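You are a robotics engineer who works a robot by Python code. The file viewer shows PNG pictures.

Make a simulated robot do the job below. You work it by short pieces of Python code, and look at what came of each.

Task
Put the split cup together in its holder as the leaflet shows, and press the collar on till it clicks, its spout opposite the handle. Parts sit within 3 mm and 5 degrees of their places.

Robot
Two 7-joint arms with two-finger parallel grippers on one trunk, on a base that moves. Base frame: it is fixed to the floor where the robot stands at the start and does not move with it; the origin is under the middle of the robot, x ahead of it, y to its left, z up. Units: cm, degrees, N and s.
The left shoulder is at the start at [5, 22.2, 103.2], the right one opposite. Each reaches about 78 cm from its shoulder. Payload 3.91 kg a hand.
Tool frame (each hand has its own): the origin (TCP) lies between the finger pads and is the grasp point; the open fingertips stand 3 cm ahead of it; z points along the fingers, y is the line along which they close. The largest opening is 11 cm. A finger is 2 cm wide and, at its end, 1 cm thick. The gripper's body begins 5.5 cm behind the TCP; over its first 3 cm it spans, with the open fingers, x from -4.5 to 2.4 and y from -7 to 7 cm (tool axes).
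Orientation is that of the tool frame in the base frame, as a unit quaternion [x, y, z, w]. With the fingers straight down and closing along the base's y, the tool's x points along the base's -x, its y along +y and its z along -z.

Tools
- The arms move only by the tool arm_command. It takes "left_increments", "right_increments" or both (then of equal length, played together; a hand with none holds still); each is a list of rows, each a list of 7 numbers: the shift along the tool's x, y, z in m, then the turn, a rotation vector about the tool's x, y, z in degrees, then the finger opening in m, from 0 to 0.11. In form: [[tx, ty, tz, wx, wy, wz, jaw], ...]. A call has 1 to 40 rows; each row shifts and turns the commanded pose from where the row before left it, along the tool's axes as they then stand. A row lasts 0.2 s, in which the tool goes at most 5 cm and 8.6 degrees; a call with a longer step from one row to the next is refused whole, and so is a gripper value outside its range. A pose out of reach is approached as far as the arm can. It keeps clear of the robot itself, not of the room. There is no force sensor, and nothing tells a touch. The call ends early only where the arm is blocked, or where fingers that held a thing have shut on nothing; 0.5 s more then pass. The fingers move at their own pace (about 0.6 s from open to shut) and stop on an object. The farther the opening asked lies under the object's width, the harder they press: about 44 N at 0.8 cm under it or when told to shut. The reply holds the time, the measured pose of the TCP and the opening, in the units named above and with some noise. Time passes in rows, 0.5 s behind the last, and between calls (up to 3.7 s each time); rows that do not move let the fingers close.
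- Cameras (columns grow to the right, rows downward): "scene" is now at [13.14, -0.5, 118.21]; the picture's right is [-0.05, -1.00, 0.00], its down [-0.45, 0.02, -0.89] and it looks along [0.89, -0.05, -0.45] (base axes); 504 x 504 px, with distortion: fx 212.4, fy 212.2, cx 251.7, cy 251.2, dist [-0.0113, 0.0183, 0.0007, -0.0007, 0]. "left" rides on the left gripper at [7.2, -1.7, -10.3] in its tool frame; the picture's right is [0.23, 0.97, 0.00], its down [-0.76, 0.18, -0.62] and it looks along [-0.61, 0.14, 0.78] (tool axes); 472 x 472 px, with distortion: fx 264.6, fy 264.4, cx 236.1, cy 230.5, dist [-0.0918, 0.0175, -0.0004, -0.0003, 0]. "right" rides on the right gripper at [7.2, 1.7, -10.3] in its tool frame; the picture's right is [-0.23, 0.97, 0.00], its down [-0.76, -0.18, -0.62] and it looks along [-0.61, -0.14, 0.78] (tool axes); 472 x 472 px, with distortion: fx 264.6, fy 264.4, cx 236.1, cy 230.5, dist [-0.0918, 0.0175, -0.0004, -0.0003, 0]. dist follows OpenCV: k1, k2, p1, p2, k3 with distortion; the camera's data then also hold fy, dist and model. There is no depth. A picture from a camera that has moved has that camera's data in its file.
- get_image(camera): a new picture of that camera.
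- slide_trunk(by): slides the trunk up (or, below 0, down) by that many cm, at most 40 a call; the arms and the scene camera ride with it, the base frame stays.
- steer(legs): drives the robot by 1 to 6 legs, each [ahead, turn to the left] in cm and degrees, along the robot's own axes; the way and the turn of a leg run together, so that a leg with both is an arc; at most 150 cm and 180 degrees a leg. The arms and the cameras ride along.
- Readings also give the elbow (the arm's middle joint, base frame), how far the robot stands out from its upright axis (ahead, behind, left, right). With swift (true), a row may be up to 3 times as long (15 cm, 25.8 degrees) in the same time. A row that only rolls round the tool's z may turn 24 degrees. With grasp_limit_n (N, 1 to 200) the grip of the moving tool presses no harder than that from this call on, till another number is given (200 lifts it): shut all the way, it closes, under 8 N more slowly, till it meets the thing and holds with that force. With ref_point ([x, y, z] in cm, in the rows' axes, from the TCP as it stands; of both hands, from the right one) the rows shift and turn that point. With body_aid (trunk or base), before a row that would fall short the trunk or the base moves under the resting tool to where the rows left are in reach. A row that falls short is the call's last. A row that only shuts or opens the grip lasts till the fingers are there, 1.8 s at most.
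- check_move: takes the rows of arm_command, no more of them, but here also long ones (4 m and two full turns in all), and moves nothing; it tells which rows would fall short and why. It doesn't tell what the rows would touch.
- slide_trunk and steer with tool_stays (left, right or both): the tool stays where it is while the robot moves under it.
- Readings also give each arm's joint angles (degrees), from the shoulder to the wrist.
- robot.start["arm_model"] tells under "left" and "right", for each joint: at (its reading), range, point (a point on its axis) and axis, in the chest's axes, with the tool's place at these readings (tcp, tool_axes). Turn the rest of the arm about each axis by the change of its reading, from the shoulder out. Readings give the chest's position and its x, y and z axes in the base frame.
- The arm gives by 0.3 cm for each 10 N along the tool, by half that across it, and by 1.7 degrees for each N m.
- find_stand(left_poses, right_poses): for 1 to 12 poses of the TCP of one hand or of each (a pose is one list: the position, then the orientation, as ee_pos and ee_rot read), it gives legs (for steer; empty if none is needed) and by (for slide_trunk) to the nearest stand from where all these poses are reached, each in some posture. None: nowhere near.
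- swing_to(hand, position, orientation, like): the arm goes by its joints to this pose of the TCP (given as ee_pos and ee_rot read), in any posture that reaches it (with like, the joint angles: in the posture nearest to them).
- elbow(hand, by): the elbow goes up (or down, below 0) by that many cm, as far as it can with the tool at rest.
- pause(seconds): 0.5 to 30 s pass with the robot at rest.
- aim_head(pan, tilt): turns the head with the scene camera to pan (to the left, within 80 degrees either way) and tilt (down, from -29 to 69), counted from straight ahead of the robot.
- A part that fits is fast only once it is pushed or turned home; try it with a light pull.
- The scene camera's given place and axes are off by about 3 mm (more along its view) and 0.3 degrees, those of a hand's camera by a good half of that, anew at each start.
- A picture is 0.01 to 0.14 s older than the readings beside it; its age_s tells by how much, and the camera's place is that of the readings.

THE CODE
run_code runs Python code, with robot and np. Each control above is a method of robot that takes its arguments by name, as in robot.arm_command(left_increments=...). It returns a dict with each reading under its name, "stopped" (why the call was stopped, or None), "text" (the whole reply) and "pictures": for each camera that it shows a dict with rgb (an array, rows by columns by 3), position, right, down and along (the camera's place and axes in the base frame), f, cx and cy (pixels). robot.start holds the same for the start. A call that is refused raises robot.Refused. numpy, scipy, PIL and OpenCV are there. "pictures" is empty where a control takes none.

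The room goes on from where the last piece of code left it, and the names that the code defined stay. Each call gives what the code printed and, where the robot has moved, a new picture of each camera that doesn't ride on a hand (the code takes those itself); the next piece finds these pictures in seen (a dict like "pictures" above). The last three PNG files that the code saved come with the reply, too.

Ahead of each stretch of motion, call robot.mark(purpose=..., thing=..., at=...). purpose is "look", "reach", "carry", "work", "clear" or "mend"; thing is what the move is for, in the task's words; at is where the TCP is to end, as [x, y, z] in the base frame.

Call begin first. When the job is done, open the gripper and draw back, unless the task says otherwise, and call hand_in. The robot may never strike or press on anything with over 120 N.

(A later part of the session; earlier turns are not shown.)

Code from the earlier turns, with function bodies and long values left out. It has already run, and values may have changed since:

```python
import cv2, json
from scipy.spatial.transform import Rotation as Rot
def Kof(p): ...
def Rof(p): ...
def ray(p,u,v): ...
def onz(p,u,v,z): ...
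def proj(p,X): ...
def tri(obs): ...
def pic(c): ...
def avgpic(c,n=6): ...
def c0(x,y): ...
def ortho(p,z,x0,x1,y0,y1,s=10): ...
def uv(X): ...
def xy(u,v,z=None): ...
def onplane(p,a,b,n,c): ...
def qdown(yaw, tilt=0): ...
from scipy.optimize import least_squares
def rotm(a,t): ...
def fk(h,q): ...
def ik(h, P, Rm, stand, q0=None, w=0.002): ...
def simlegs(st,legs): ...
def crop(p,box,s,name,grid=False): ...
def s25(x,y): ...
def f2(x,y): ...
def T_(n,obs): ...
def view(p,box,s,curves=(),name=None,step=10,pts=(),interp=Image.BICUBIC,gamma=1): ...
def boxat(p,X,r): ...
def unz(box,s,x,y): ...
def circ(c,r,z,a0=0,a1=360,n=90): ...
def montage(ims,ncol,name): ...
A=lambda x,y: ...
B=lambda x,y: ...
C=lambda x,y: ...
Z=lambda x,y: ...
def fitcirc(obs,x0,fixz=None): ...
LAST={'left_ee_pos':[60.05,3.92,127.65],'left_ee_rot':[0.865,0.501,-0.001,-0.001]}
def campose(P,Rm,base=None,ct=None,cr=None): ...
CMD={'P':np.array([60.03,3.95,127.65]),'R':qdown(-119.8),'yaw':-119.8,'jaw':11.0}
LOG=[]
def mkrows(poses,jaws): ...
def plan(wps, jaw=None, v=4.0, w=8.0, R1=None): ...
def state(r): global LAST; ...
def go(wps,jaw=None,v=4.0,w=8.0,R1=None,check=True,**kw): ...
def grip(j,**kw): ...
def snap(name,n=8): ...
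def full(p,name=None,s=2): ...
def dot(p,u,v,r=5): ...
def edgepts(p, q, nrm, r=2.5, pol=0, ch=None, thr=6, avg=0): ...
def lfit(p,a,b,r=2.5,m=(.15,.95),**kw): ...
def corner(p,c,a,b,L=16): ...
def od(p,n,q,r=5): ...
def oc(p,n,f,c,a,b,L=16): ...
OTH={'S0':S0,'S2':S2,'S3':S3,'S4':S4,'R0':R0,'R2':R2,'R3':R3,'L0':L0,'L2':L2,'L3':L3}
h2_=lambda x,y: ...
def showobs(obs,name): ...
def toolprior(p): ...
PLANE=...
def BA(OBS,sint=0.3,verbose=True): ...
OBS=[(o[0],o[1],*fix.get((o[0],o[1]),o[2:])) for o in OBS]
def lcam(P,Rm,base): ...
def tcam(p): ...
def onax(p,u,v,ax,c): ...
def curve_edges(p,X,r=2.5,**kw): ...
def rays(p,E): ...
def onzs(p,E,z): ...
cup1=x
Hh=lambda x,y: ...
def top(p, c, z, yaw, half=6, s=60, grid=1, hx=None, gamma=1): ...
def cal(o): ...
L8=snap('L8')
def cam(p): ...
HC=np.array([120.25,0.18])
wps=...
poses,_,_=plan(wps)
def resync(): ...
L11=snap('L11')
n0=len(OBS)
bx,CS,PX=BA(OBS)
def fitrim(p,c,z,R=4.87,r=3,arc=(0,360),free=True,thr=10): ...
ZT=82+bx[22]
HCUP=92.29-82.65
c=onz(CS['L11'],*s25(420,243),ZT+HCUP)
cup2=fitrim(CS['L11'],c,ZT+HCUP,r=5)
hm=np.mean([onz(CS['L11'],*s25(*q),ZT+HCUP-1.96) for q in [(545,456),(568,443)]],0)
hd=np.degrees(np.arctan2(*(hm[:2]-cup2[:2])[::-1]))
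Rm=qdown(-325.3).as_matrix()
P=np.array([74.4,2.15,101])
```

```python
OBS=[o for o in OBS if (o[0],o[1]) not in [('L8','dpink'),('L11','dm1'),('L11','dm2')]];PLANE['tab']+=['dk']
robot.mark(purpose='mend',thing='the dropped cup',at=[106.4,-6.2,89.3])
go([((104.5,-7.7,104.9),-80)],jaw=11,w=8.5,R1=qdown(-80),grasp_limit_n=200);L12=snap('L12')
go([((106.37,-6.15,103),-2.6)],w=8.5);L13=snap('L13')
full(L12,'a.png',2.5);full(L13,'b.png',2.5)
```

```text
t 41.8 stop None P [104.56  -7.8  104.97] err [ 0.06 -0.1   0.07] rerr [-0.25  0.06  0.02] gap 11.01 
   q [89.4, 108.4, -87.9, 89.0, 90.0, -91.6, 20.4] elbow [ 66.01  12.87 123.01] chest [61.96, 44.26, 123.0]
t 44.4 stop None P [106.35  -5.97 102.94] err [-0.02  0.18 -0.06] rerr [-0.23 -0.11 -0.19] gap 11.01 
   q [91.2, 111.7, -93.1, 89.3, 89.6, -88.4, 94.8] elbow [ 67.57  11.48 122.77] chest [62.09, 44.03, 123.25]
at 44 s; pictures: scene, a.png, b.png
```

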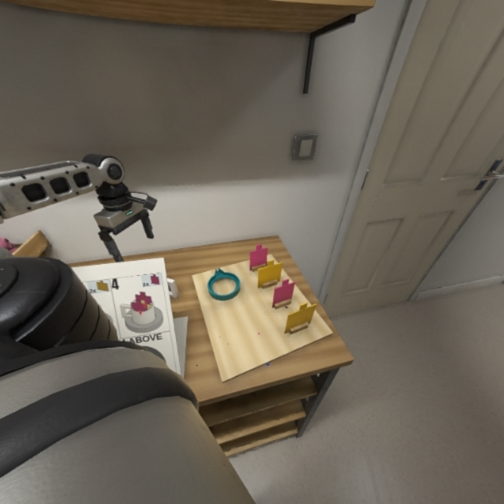

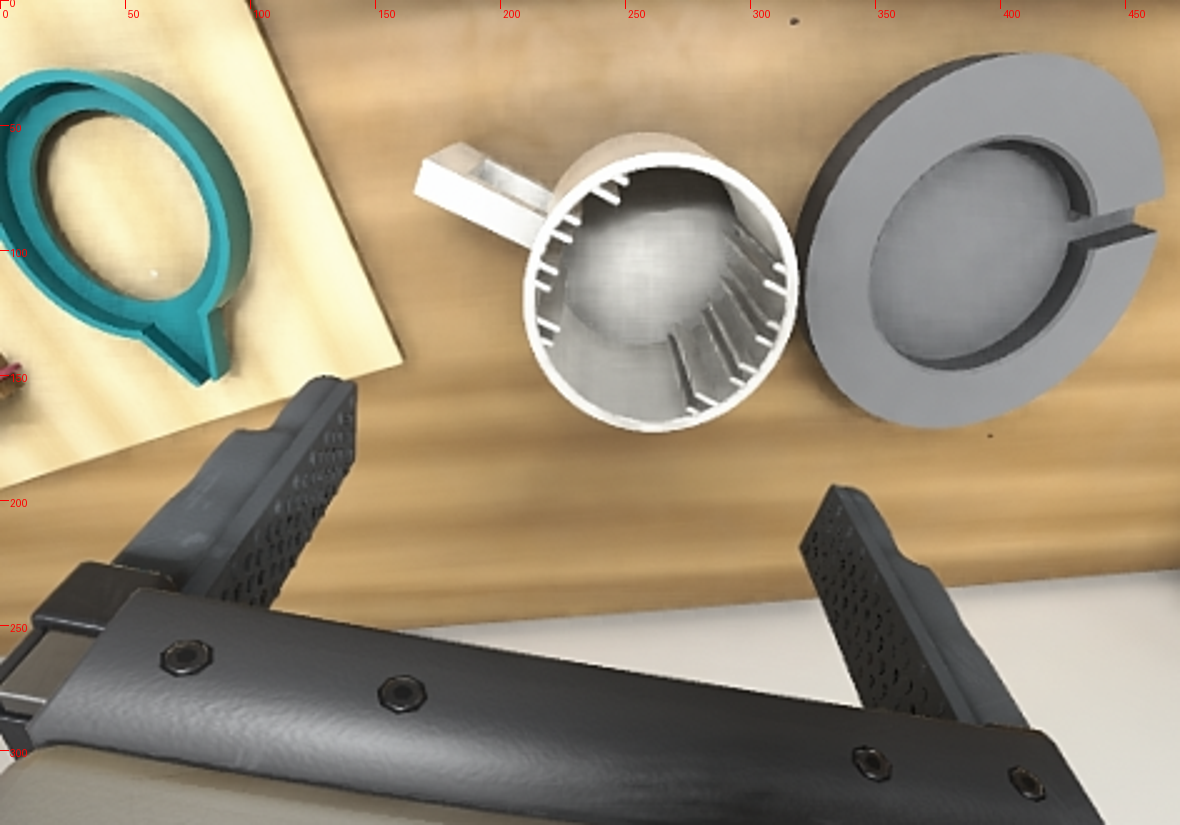

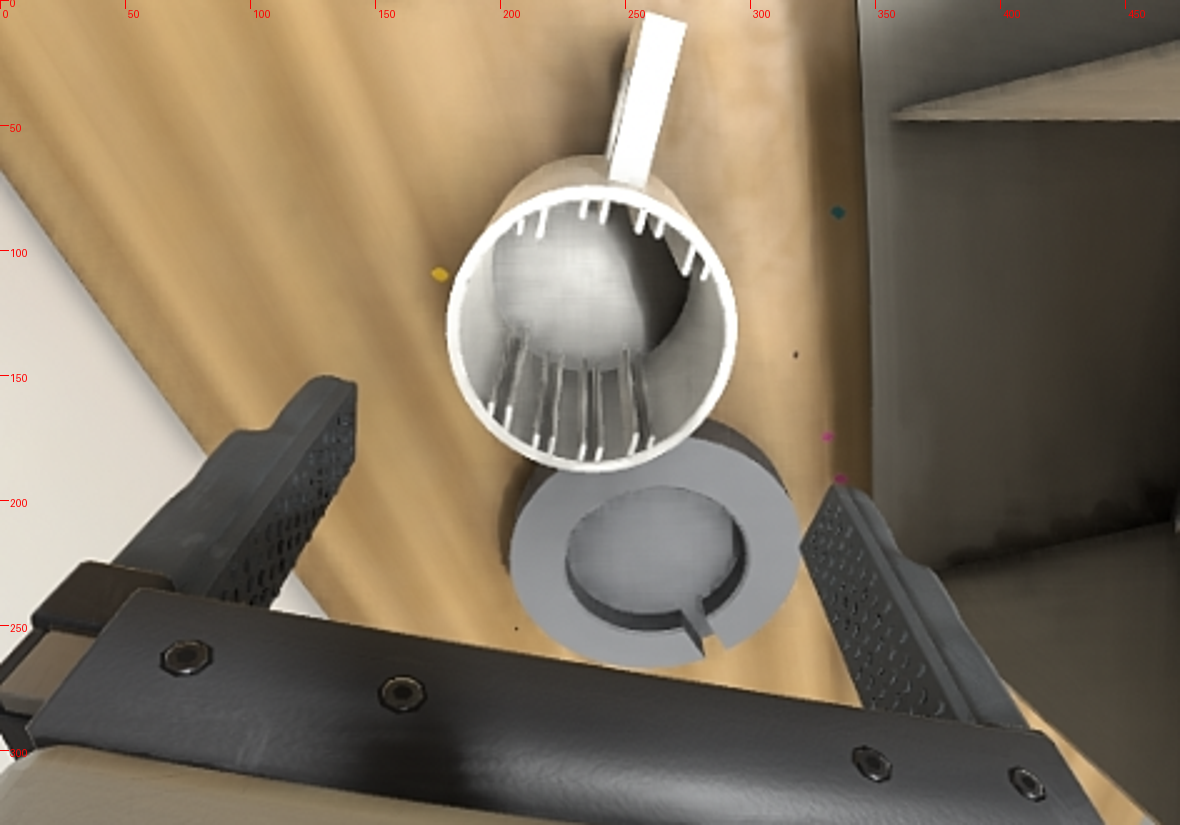

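```python
VW={**OTH,**{p['name']:p for p in LOG}}
n0=len(OBS)
od(L12,'dk',s25(795,21));od(L12,'dk2',s25(990,436),4);oc(L12,'matBL',s25,(404,362),(387,322),(365,375),14)
od(L13,'dk',s25(796,355),4);od(L13,'dk2',s25(517,629),4);od(L13,'dyel2',s25(439,274),5);od(L13,'dteal',s25(838,212),5)
PLANE['tab']+=['dk2']
bx,CS,PX=BA(OBS,verbose=False)
ZT=82+bx[22]
# rim centres as tie points
for v,n,c,z in [('L4','cupA',cup1,92.29),('L6','cupA',cup1,92.29),('L7','cupA',cup1,92.29),('L8','cupA',cup1,92.29),('L9','cupA',cup1,92.29),('L11','cupB',cup2,ZT+HCUP),('L12','cupB',cup2,ZT+HCUP),('L13','cupB',cup2,ZT+HCUP)]:
    p=CS[v] if v in CS else cam(VW[v]);x=fitrim(p,c,z,r=4,arc=(130,300) if v=='L9' else (0,360))
    if v!='L9': OBS.append((v,n,*proj(p,[x[0],x[1],z])[0]))
showobs(OBS[n0:n0+7],'c.png')
bx,CS,PX=BA(OBS);print(PX['cupA'],PX['cupB'])
montage([top(CS[v],HC,84.35,41,9,36) for v in ['L12','L13','L11','L7']],2,'a.png')
```

```text
L [ 0.29 -0.1  -0.08  0.26 -0.01  0.04] sd [0.07 0.06 0.11 0.07 0.11 0.07] 
R [-0.02 -0.02  0.09 -0.06 -0.05 -0.1 ] 
S [ 0.23 -0.09  0.27 -0.12 -0.25  0.06] 
intr [-0.67 -0.41 -1.25] z [82.68 81.86] [0.12 0.13] cost 642.7935740925503
rim [74.409, 2.177, 4.901] 180 0.011
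rim [74.419, 2.182, 4.912] 178 0.018
rim [74.4, 2.174, 4.918] 179 0.013
rim [74.385, 2.138, 4.865] 178 0.007
rim [74.303, 2.027, 4.796] 141 0.006
rim [106.389, -6.182, 4.854] 173 0.007
rim [106.351, -6.042, 4.853] 180 0.007
rim [106.321, -6.129, 4.834] 179 0.007
L [ 0.28 -0.11 -0.08  0.26  0.    0.04] sd [0.06 0.04 0.11 0.07 0.11 0.07] 
R [-0.02 -0.02  0.09 -0.06 -0.05 -0.1 ] 
S [ 0.23 -0.08  0.27 -0.12 -0.25  0.06] 
intr [-0.63 -0.41 -1.24] z [82.68 81.85] [0.12 0.12] cost 643.5897395384729
L0 [-0.    0.01 -0.01 -0.02  0.   -0.  ] [0.02]
L11 [ 0.02  0.02 -0.01 -0.   -0.01  0.06] [0.12 0.13 0.22 0.05 0.22 0.09]
L12 [-0.02 -0.03  0.01  0.01 -0.01  0.03] [0.06 0.05 0.09 0.1 ]
L13 [ 0.    0.02 -0.07 -0.   -0.02 -0.02] [0.18 0.05 0.4  0.97 0.08]
L3 [-0.    0.   -0.    0.    0.01  0.  ] [0.01]
L4 [ 0.02 -0.01 -0.04 -0.05  0.   -0.09] [0.14 0.09 0.09 0.17 1.21 0.06 0.14 0.23 0.08]
L5 [-0.    0.02  0.04  0.02 -0.03 -0.02] [0.04 0.07 0.1  0.14 0.19 0.59 0.08]
L6 [0.04 0.   0.02 0.06 0.01 0.01] [0.13 0.15 0.16 0.09 0.13 0.23 0.1 ]
L7 [-0.02 -0.    0.02 -0.02  0.02 -0.  ] [ 0.13  0.15  0.29 44.78  0.    0.18  0.25  0.13  0.29  0.09]
L8 [-0.03  0.01  0.02  0.01  0.02  0.02] [0.15 0.17 0.03 0.09]
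R2 [ 0.01  0.01  0.04  0.02 -0.04 -0.  ] [0.31 0.05 0.1  0.37]
R3 [-0.02 -0.02  0.   -0.04  0.03 -0.03] [0.35 0.19 0.21 0.15 0.12 0.12]
S0 [ 0.01  0.01 -0.01  0.03 -0.02 -0.04] [0.44 0.34 0.42 0.4 ]
S2 [ 0.01 -0.01 -0.   -0.02 -0.03  0.02] [0.06 0.04]
S3 [ 0.01 -0.01  0.01 -0.03 -0.    0.02] [0.16 0.12]
S4 [ 0.   -0.    0.02 -0.    0.01  0.01] [0.22 0.28 0.1  0.33 0.39 0.22 0.25]
[74.41  2.17 92.22] [106.39  -6.11  91.28]
at 44 s; pictures: c.png, a.png
```

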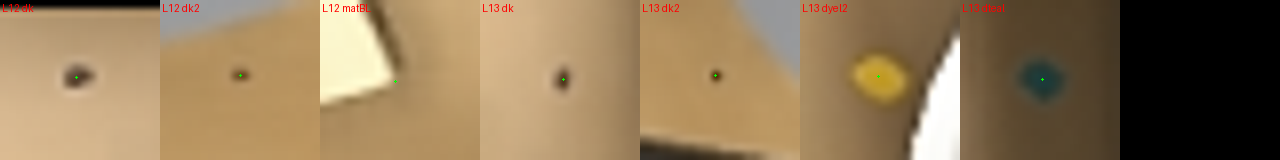

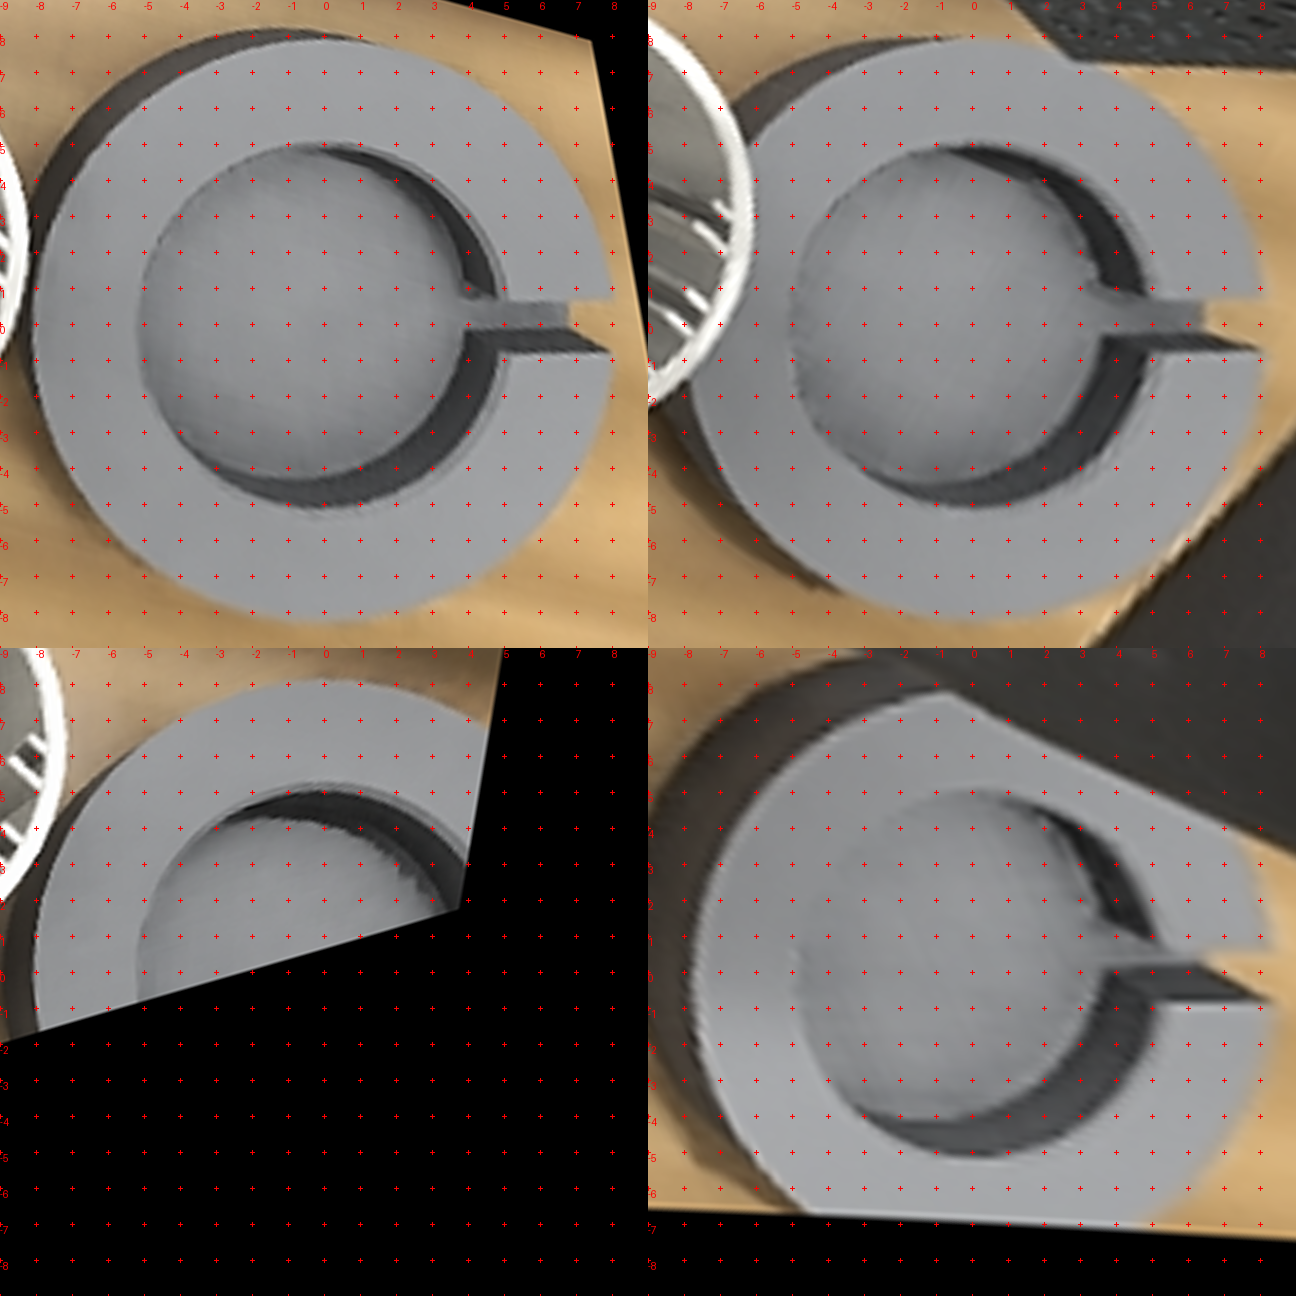

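```python
OBS=[(o[0],'dteal2',*o[2:]) if (o[0],o[1])==('L13','dteal') else o for o in OBS];PLANE['tab']+=['dteal2']
def fr(c,yaw,x,y,z):
    a=np.radians(yaw);return np.array([c[0]+x*np.cos(a)-y*np.sin(a),c[1]+x*np.sin(a)+y*np.cos(a),z])
for v,(ox,oy),pp in [('L12',(0,0),{'nA':(612,300),'nB':(612,351),'nF':(569,327)}),('L13',(648,0),{'nA':(1263,298),'nB':(1263,350),'nF':(1204,331)}),('L7',(648,648),{'nA':(1274,950),'nB':(1275,1001),'nF':(1203,961)})]:
    for n,(x,y) in pp.items(): OBS.append((v,n,*proj(CS[v],fr(HC,41,(x-ox)/36-9,9-(y-oy)/36,84.35))[0]))
bx,CS,PX=BA(OBS);ZT=82+bx[22];ZM=82+bx[21];print({k:PX[k] for k in ['cupA','cupB','nA','nB','nF']})
ZH=(PX['nA'][2]+PX['nB'][2])/2
def fitc(p,c,z,R,arcs,r=3,free=True,thr=10,**kw):
    x=np.r_[c[:2],R]
    for it in range(3):
        W=[]
        for arc in arcs:
            e,s=curve_edges(p,circ(x,x[2],z,*arc,n=max(8,int(abs(arc[1]-arc[0])/2))),r if it==0 else 2,**kw);W.append(e[s>thr])
        W=onzs(p,np.concatenate(W),z)[:,:2]
        s=least_squares(lambda x:np.linalg.norm(W-x[:2],axis=1)-(x[2] if free else R),x,loss='cauchy',f_scale=.03);x=s.x
    print('circle',np.round(x,3).tolist(),len(W),np.median(abs(s.fun)).round(3));return x
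a=fitc(CS['L12'],HC,ZH,8,[(50,390)]);b=fitc(CS['L13'],HC,ZH,8,[(50,180),(230,390)])
HC=(a[:2]+b[:2])/2;m=(PX['nA']+PX['nB'])[:2]/2-HC;ND=np.degrees(np.arctan2(m[1],m[0]));print(HC,ND,ZH)
montage([top(CS[v],HC,ZH,ND,9,36) for v in ['L12','L13']]+[top(CS[v],PX['cupB'],PX['cupB'][2],-2.6,5.4,60) for v in ['L12','L13']],2,'a.png')
```

```text
L [ 0.31 -0.11 -0.13  0.18 -0.01  0.06] sd [0.06 0.04 0.11 0.06 0.1  0.07] 
R [-0.01 -0.04  0.11 -0.09 -0.05 -0.14] 
S [ 0.21 -0.03  0.27 -0.1  -0.25  0.04] 
intr [-0.2  -0.06 -0.73] z [82.57 81.69] [0.12 0.12] cost 36.138660504378436
L0 [-0.01  0.03 -0.02 -0.05  0.02 -0.01] [0.05]
L11 [ 0.02  0.01 -0.    0.02  0.01  0.03] [0.18 0.13 0.07 0.09 0.08 0.13]
L12 [-0.01 -0.02  0.02  0.01 -0.01 -0.  ] [0.09 0.07 0.13 0.05 0.04 0.08 0.14]
L13 [-0.01  0.03 -0.01 -0.04 -0.01 -0.01] [0.09 0.08 0.21 0.   0.08 0.14 0.15 0.21]
L3 [ 0.01  0.   -0.   -0.02 -0.02 -0.02] [0.02]
L4 [ 0.02 -0.02 -0.04 -0.03 -0.02 -0.07] [0.1  0.11 0.06 0.17 1.13 0.03 0.15 0.2  0.08]
L5 [-0.01  0.02  0.05  0.02 -0.05 -0.  ] [0.04 0.06 0.11 0.17 0.23 0.62 0.1 ]
L6 [0.04 0.   0.02 0.06 0.   0.03] [0.11 0.13 0.18 0.11 0.14 0.24 0.13]
L7 [-0.01 -0.01 -0.01 -0.01  0.03  0.03] [0.16 0.19 0.06 0.   0.   0.11 0.09 0.07 0.11 0.05 0.14 0.22 0.27]
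L8 [-0.03 -0.01 -0.    0.01  0.04  0.01] [0.09 0.13 0.07 0.08]
R2 [ 0.01  0.01  0.04  0.   -0.05 -0.  ] [0.36 0.12 0.09 0.37]
R3 [-0.02 -0.02  0.01 -0.04  0.03 -0.04] [0.35 0.22 0.2  0.17 0.06 0.11]
S0 [ 0.01  0.03 -0.03  0.05 -0.03 -0.04] [0.43 0.36 0.39 0.27]
S2 [ 0.   -0.01  0.   -0.02 -0.    0.02] [0.09 0.05]
S3 [ 0.   -0.01  0.01 -0.04  0.01  0.02] [0.19 0.12]
S4 [ 0.01 -0.    0.03 -0.01 -0.01  0.01] [0.24 0.28 0.13 0.33 0.39 0.19 0.24]
{'cupA': array([74.42,  2.16, 92.12]), 'cupB': array([106.4 ,  -6.09,  91.18]), 'nA': array([125.61,   5.91,  84.68]), 'nB': array([126.57,   4.85,  84.64]), 'nF': array([126.74,   4.92,  82.68])}
circle [120.171, 0.066, 8.021] 167 0.008
circle [120.186, 0.068, 8.025] 135 0.015
[120.18   0.07] 41.970665790124734 84.65741236705622
at 44 s; pictures: a.png
```

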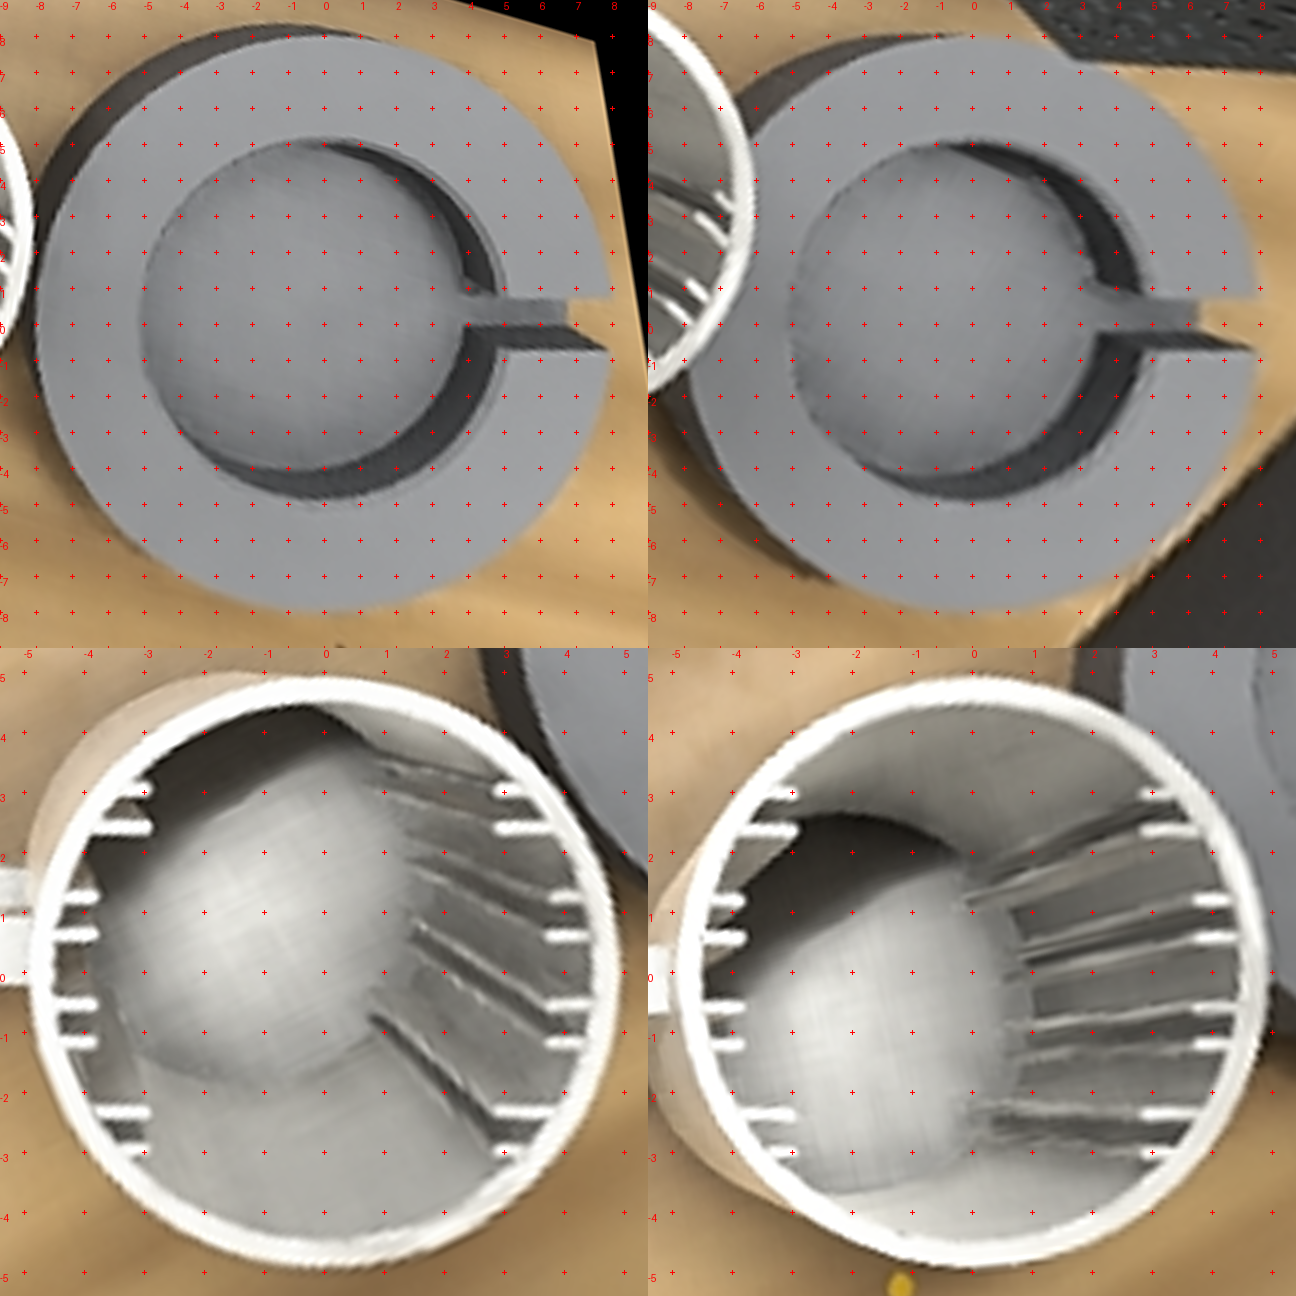

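```python
go([((106.40,-6.13,89.2),-2.6)],v=4);L14=snap('L14')
grip(0,grasp_limit_n=200);L15=snap('L15')
montage([full(L14,s=1.4),full(L15,s=1.4)],2,'a.png')
```

```text
t 45.9 stop None P [106.44  -6.1   89.23] err [0.04 0.03 0.03] rerr [-0.23  0.01  0.04] gap 11.01 
   q [86.1, 103.7, -116.6, 81.7, 95.9, -60.5, 93.1] elbow [ 64.68  14.17 122.37] chest [61.96, 44.16, 122.92]
t 46.8 stop None P [106.43  -6.06  89.24] err [0.03 0.07 0.04] rerr [-0.12 -0.11  0.26] gap 9.78 
   q [86.0, 104.0, -116.5, 82.1, 95.6, -60.2, 93.3] elbow [ 64.49  14.32 122.37] chest [61.96, 44.16, 122.92]
at 47 s; pictures: scene, a.png
```

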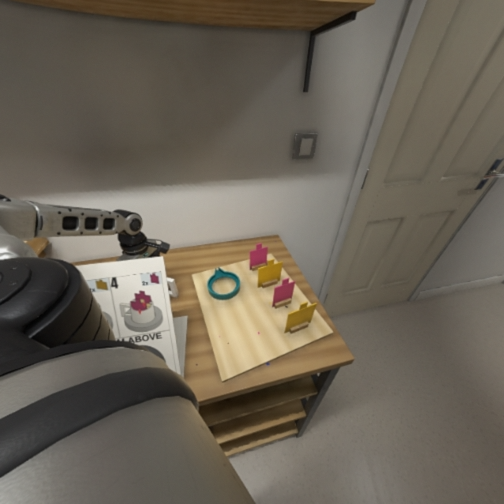

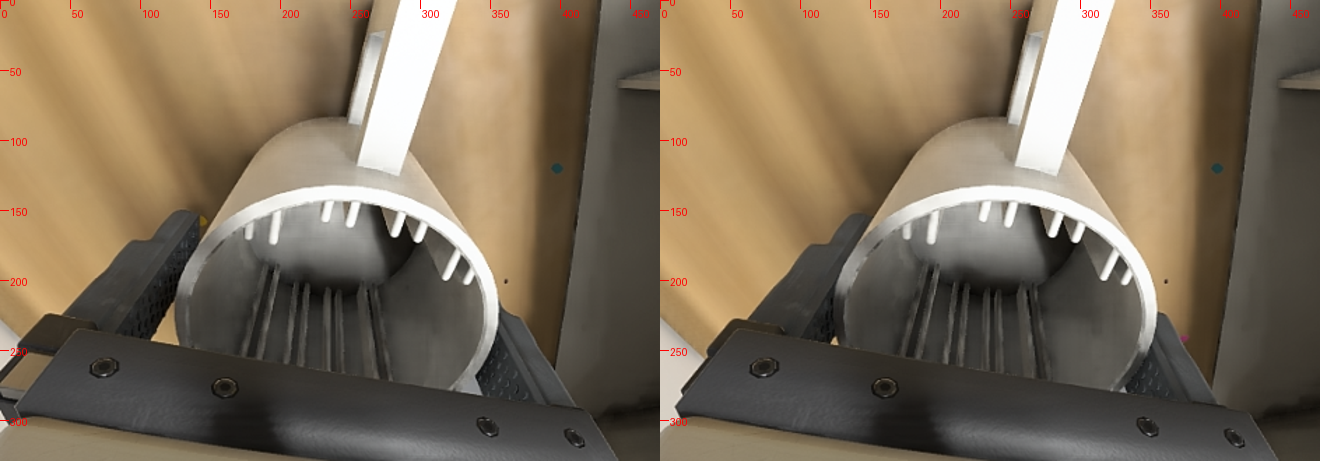

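```python
robot.mark(purpose='carry',thing='the cup into its holder',at=[120.2,0.1,90.2])
go([((106.40,-6.13,93),-2.6),((108.5,-6.0,94.7),-28)],v=3,w=7);L16=snap('L16')
def diffim(a,b,box=(100,0,400,300),s=3):
    g=lambda p:cv2.cvtColor(p['rgb'],cv2.COLOR_RGB2GRAY);q=dict(a);q['rgb']=np.dstack([g(a),g(b),g(b)]);return view(q,box,s,step=50)
montage([full(L16,s=1.4),diffim(L15,L16,s=2.2)],2,'a.png')
```

```text
t 48.4 stop None P [108.55  -5.9   94.86] err [0.05 0.1  0.16] rerr [-0.03 -0.11  0.13] gap 9.78 
   q [90.6, 109.4, -108.9, 82.8, 92.0, -71.8, 64.7] elbow [ 66.36  12.4  122.7 ] chest [62.1, 44.04, 123.51]
at 48 s; pictures: scene, a.png
```

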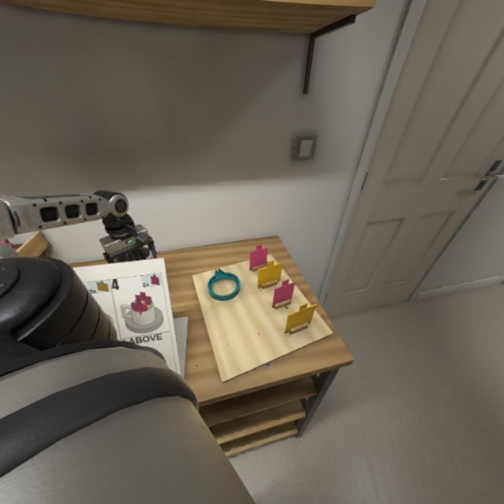

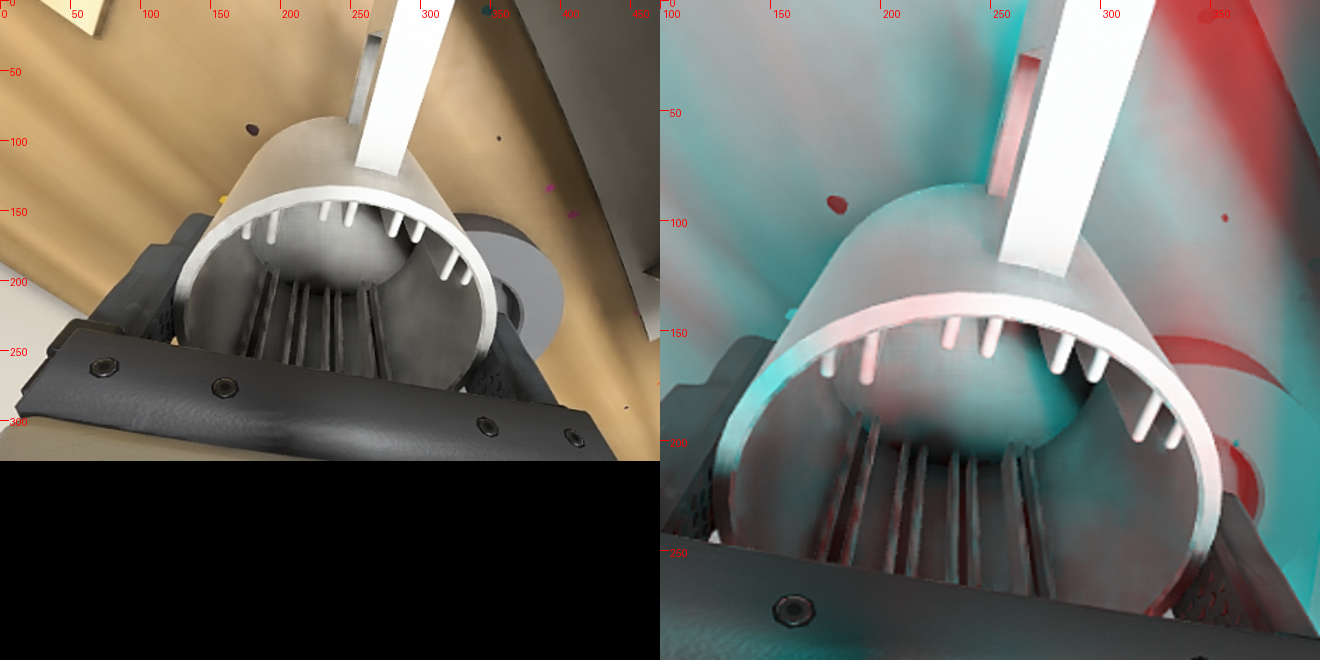

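```python
go([((115,-3.3,94.7),-88),((120.18,0.03,93.2),-138)],v=3,w=7);L17=snap('L17')
montage([full(L17,s=1.4),diffim(L15,L17,s=2.2)],2,'a.png')
def tp(p): return p['tP'],p['tR']
c15=cam(L15);c17=cam(L17)
def cupmodel(c,z0,hd):
    # z0: bottom
    H=9.52;return [circ(c,4.89,z0+H),circ(c,4.89,z0)]+[np.array([fr(c,hd,x,y,z0+z) for x in np.linspace(4.85,9.45,8)]) for y in (-.56,.56) for z in (H-1.93,)]
view(c17,(110,0,400,200),4,[circ(HC,8.02,ZH),circ(HC,5.2,ZH)]+[np.array([fr(HC,ND,x,y,ZH) for x in (5,8)]) for y in(-.71,.71)]+[(c,1) for c in cupmodel(HC,ZT+c17['tP'][2]-c15['tP'][2],ND)],name='b.png',step=20)
view(c15,(110,0,400,200),4,[(c,1) for c in cupmodel(PX['cupB'],ZT,177.4)],name='c.png',step=20)
print(c15['tP'],c17['tP'])
```

```text
t 52.3 stop None P [120.26   0.13  93.23] err [0.08 0.1  0.03] rerr [-0.04  0.11 -0.31] gap 9.78 
   q [95.4, 115.7, -114.9, 64.9, 96.6, -70.9, -69.3] elbow [ 68.64   9.73 121.41] chest [62.15, 44.27, 123.25]
[106.4   -6.06  89.19] [120.28   0.13  93.22]
at 52 s; pictures: scene, a.png, b.png, c.png
```

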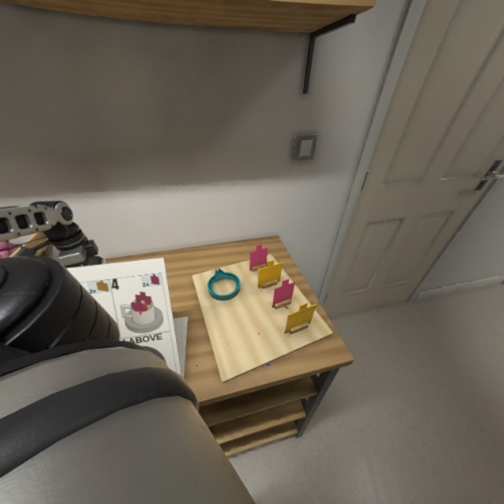

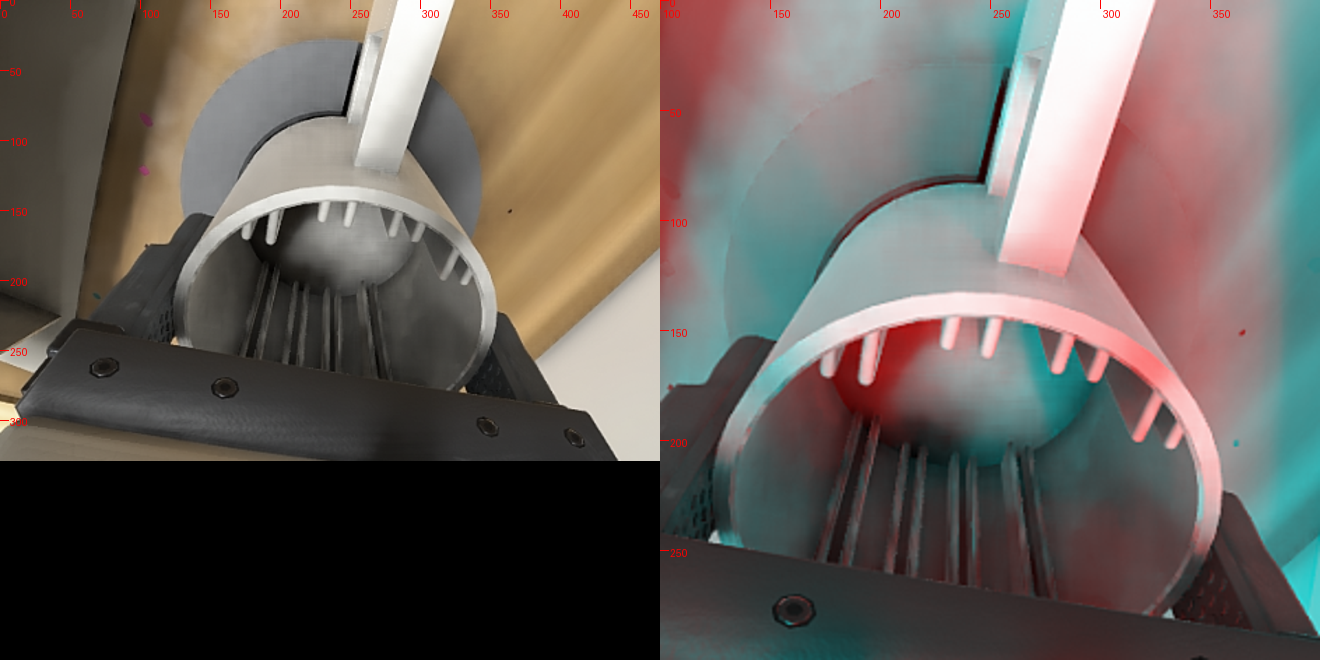

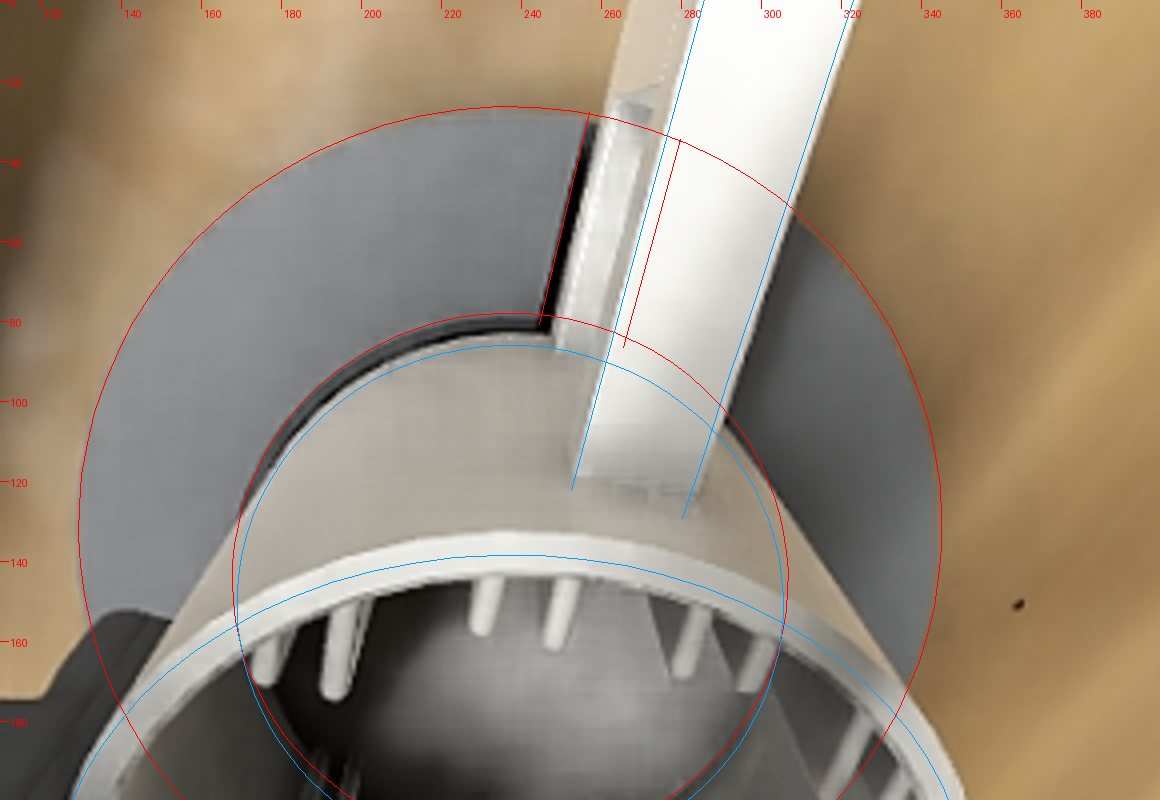

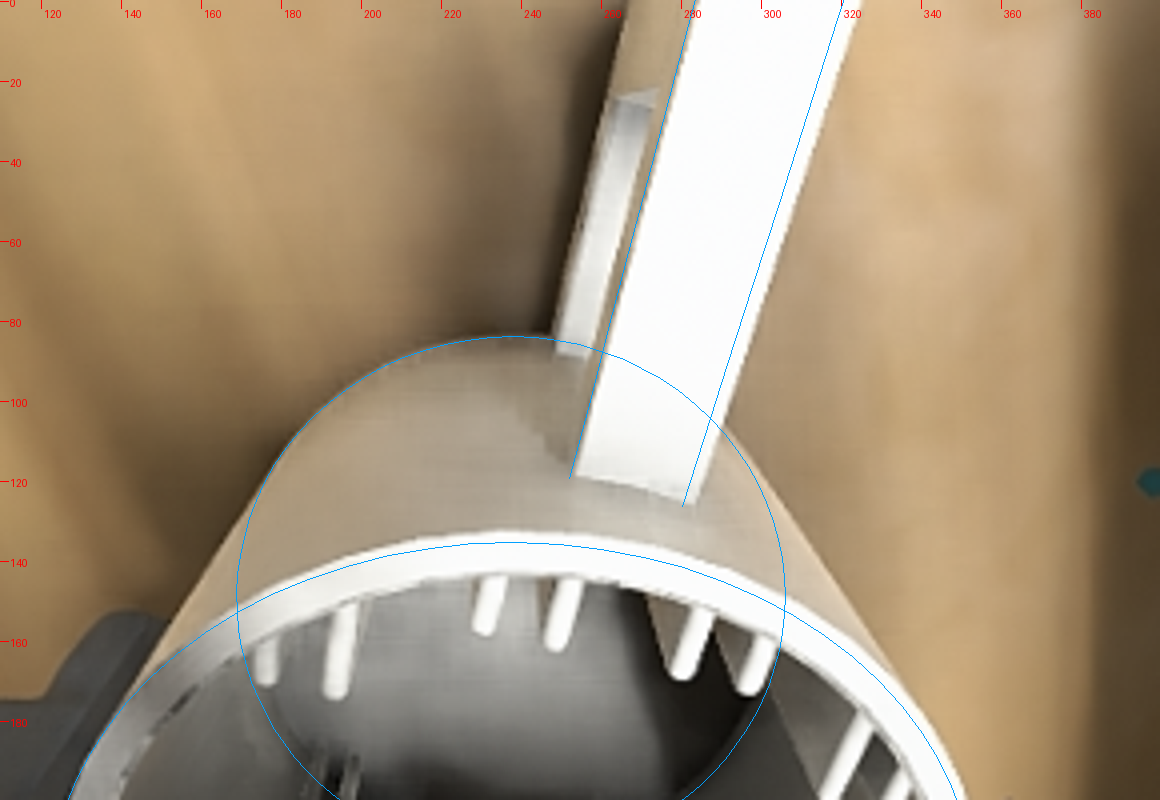

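```python
a=fitc(c17,HC,ZH,8.02,[(ND+8,ND+80),(ND-85,ND-30)]);a2=fitc(c17,HC,ZH,8.02,[(ND+8,ND+80),(ND-85,ND-30)],free=False)
zb=ZT+c17['tP'][2]-c15['tP'][2]
b=fitc(c17,HC+0.18*np.array([.74,.67]),zb,4.89,[(ND+12,ND+65)],r=2,free=False,pol=-1)
b15=fitc(c15,PX['cupB'],ZT,4.89,[(177.4+12,177.4+55)],r=2,free=False,pol=-1)
def rel(P,c,yaw): a=np.radians(yaw);d=np.array(P[:2])-np.array(c[:2]);return np.array([d[0]*np.cos(a)+d[1]*np.sin(a),-d[0]*np.sin(a)+d[1]*np.cos(a)])
ct=c15['tR'].T@(np.r_[PX['cupB'][:2],ZT]-c15['tP']);cb=c17['tP']+c17['tR']@ct
print('holder',rel(a,HC,ND),rel(a2,HC,ND),'cup',rel(b,HC,ND),rel(cb,HC,ND),ct)
print('notch edge',[rel(onz(c17,*unz((110,0),4,*q),ZH),HC,ND) for q in [(586,124),(538,325)]])
print('handle edge',[rel(onz(c17,*unz((110,0),4,*q),zb+.5),HC,ND) for q in [(599,124),(551,330)]])
```

```text
circle [120.087, 0.05, 8.029] 61 0.006
circle [120.096, 0.059, 8.02] 61 0.007
circle [120.31, 0.187, 4.89] 26 0.005
circle [106.369, -6.074, 4.89] 21 0.003
holder [-0.08  0.05] [-0.07  0.05] cup [0.18 0.  ] [0.13 0.02] [ 0.01 -0.03  7.5 ]
notch edge [array([7.85, 0.72]), array([4.99, 0.73])]
handle edge [array([7.87, 0.64]), array([5.19, 0.61])]
at 52 s; pictures: none, as the robot has not moved
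```

```python
Pp=fr(CMD['P'],ND,-0.21,0.02,0)[:2]
go([((*Pp,92.7),-138.3),((*Pp,90.12),-138.3)],v=0.7);L18=snap('L18')
montage([full(L18,s=1.4),diffim(L15,L18,s=2.2)],2,'a.png')
c18=cam(L18)
view(c18,(110,0,400,200),4,[circ(HC,8.02,ZH),circ(HC,5.2,ZH)]+[np.array([fr(HC,ND,x,y,ZH) for x in (5,8)]) for y in(-.71,.71)],name='b.png',step=20)
a=fitc(c18,HC,ZH,8.02,[(ND+8,ND+70),(ND-75,ND-30)])
```

```text
t 53.7 stop None P [120.05  -0.01  90.49] err [0.04 0.09 0.37] rerr [-0.07 -0.15 -0.24] gap 9.78 
   q [98.7, 113.5, -123.1, 62.2, 99.2, -66.2, -70.8] elbow [ 67.89  10.84 120.63] chest [62.01, 44.14, 123.41]
circle [120.092, 0.071, 7.976] 53 0.005
at 54 s; pictures: scene, a.png, b.png
```

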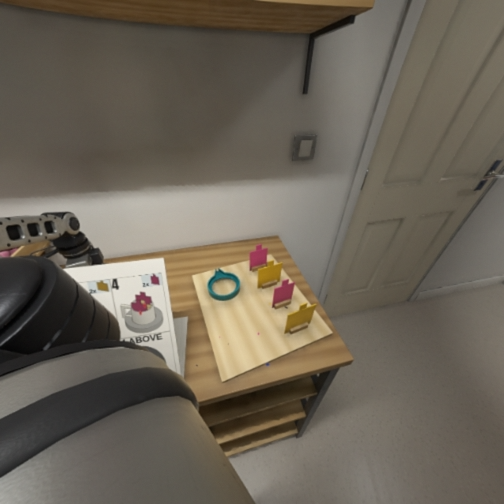

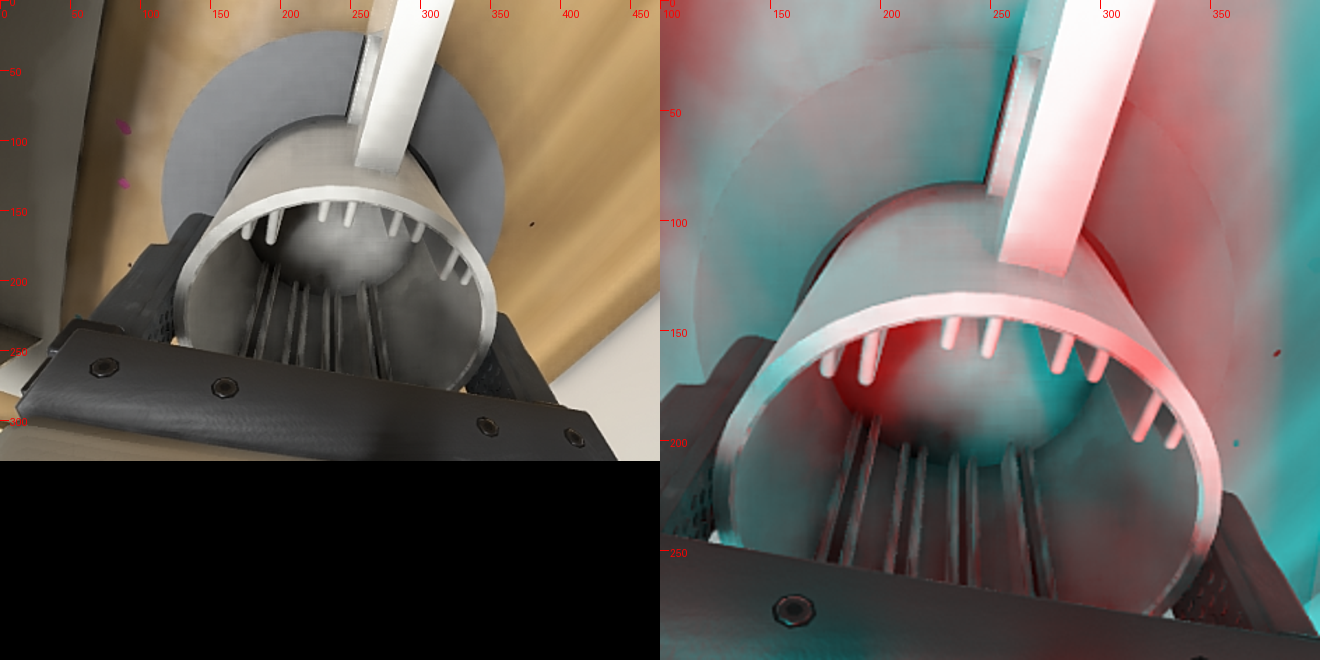

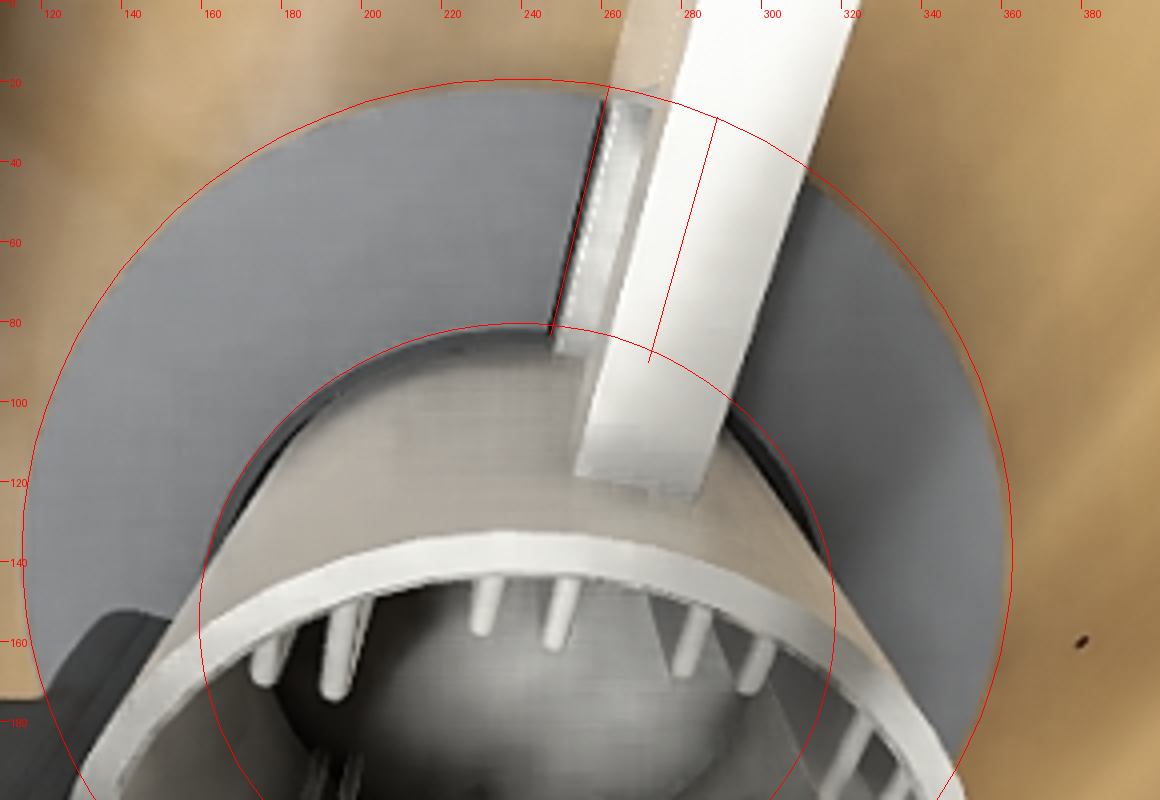

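```python
robot.mark(purpose='clear',thing='the cup',at=[120.1,0.05,104.5])
grip(11);L19=snap('L19')
go([((*Pp,104.5),-138.2)],v=4);L20=snap('L20')
c20=cam(L20)
montage([diffim(L18,L19,s=2.2),full(L20,s=1.4)],2,'a.png')
a=fitc(c20,HC,ZH,8.02,[(ND+12,ND+110),(ND-110,ND-20)])
b=fitrim(c20,HC,92.3,r=4)
top(c20,b,92.3,ND+180,5.5,100).save('b.png')
```

```text
t 54.4 stop None P [120.1    0.05  90.23] err [0.09 0.15 0.11] rerr [-0.07 -0.15 -0.14] gap 10.99 
   q [98.9, 113.5, -123.7, 62.3, 99.2, -65.7, -70.7] elbow [ 67.48  10.39 120.52] chest [62.04, 44.17, 123.24]
t 55.9 stop None P [119.99   0.01 104.55] err [-0.02  0.11  0.05] rerr [-0.07 -0.15 -0.14] gap 10.99 
   q [87.2, 119.1, -89.1, 70.0, 91.8, -88.9, -67.5] elbow [ 69.65   8.68 124.  ] chest [62.07, 44.15, 123.23]
circle [120.041, 0.111, 8.009] 92 0.007
rim [120.038, 0.063, 4.932] 178 0.006
at 56 s; pictures: scene, a.png, b.png
```

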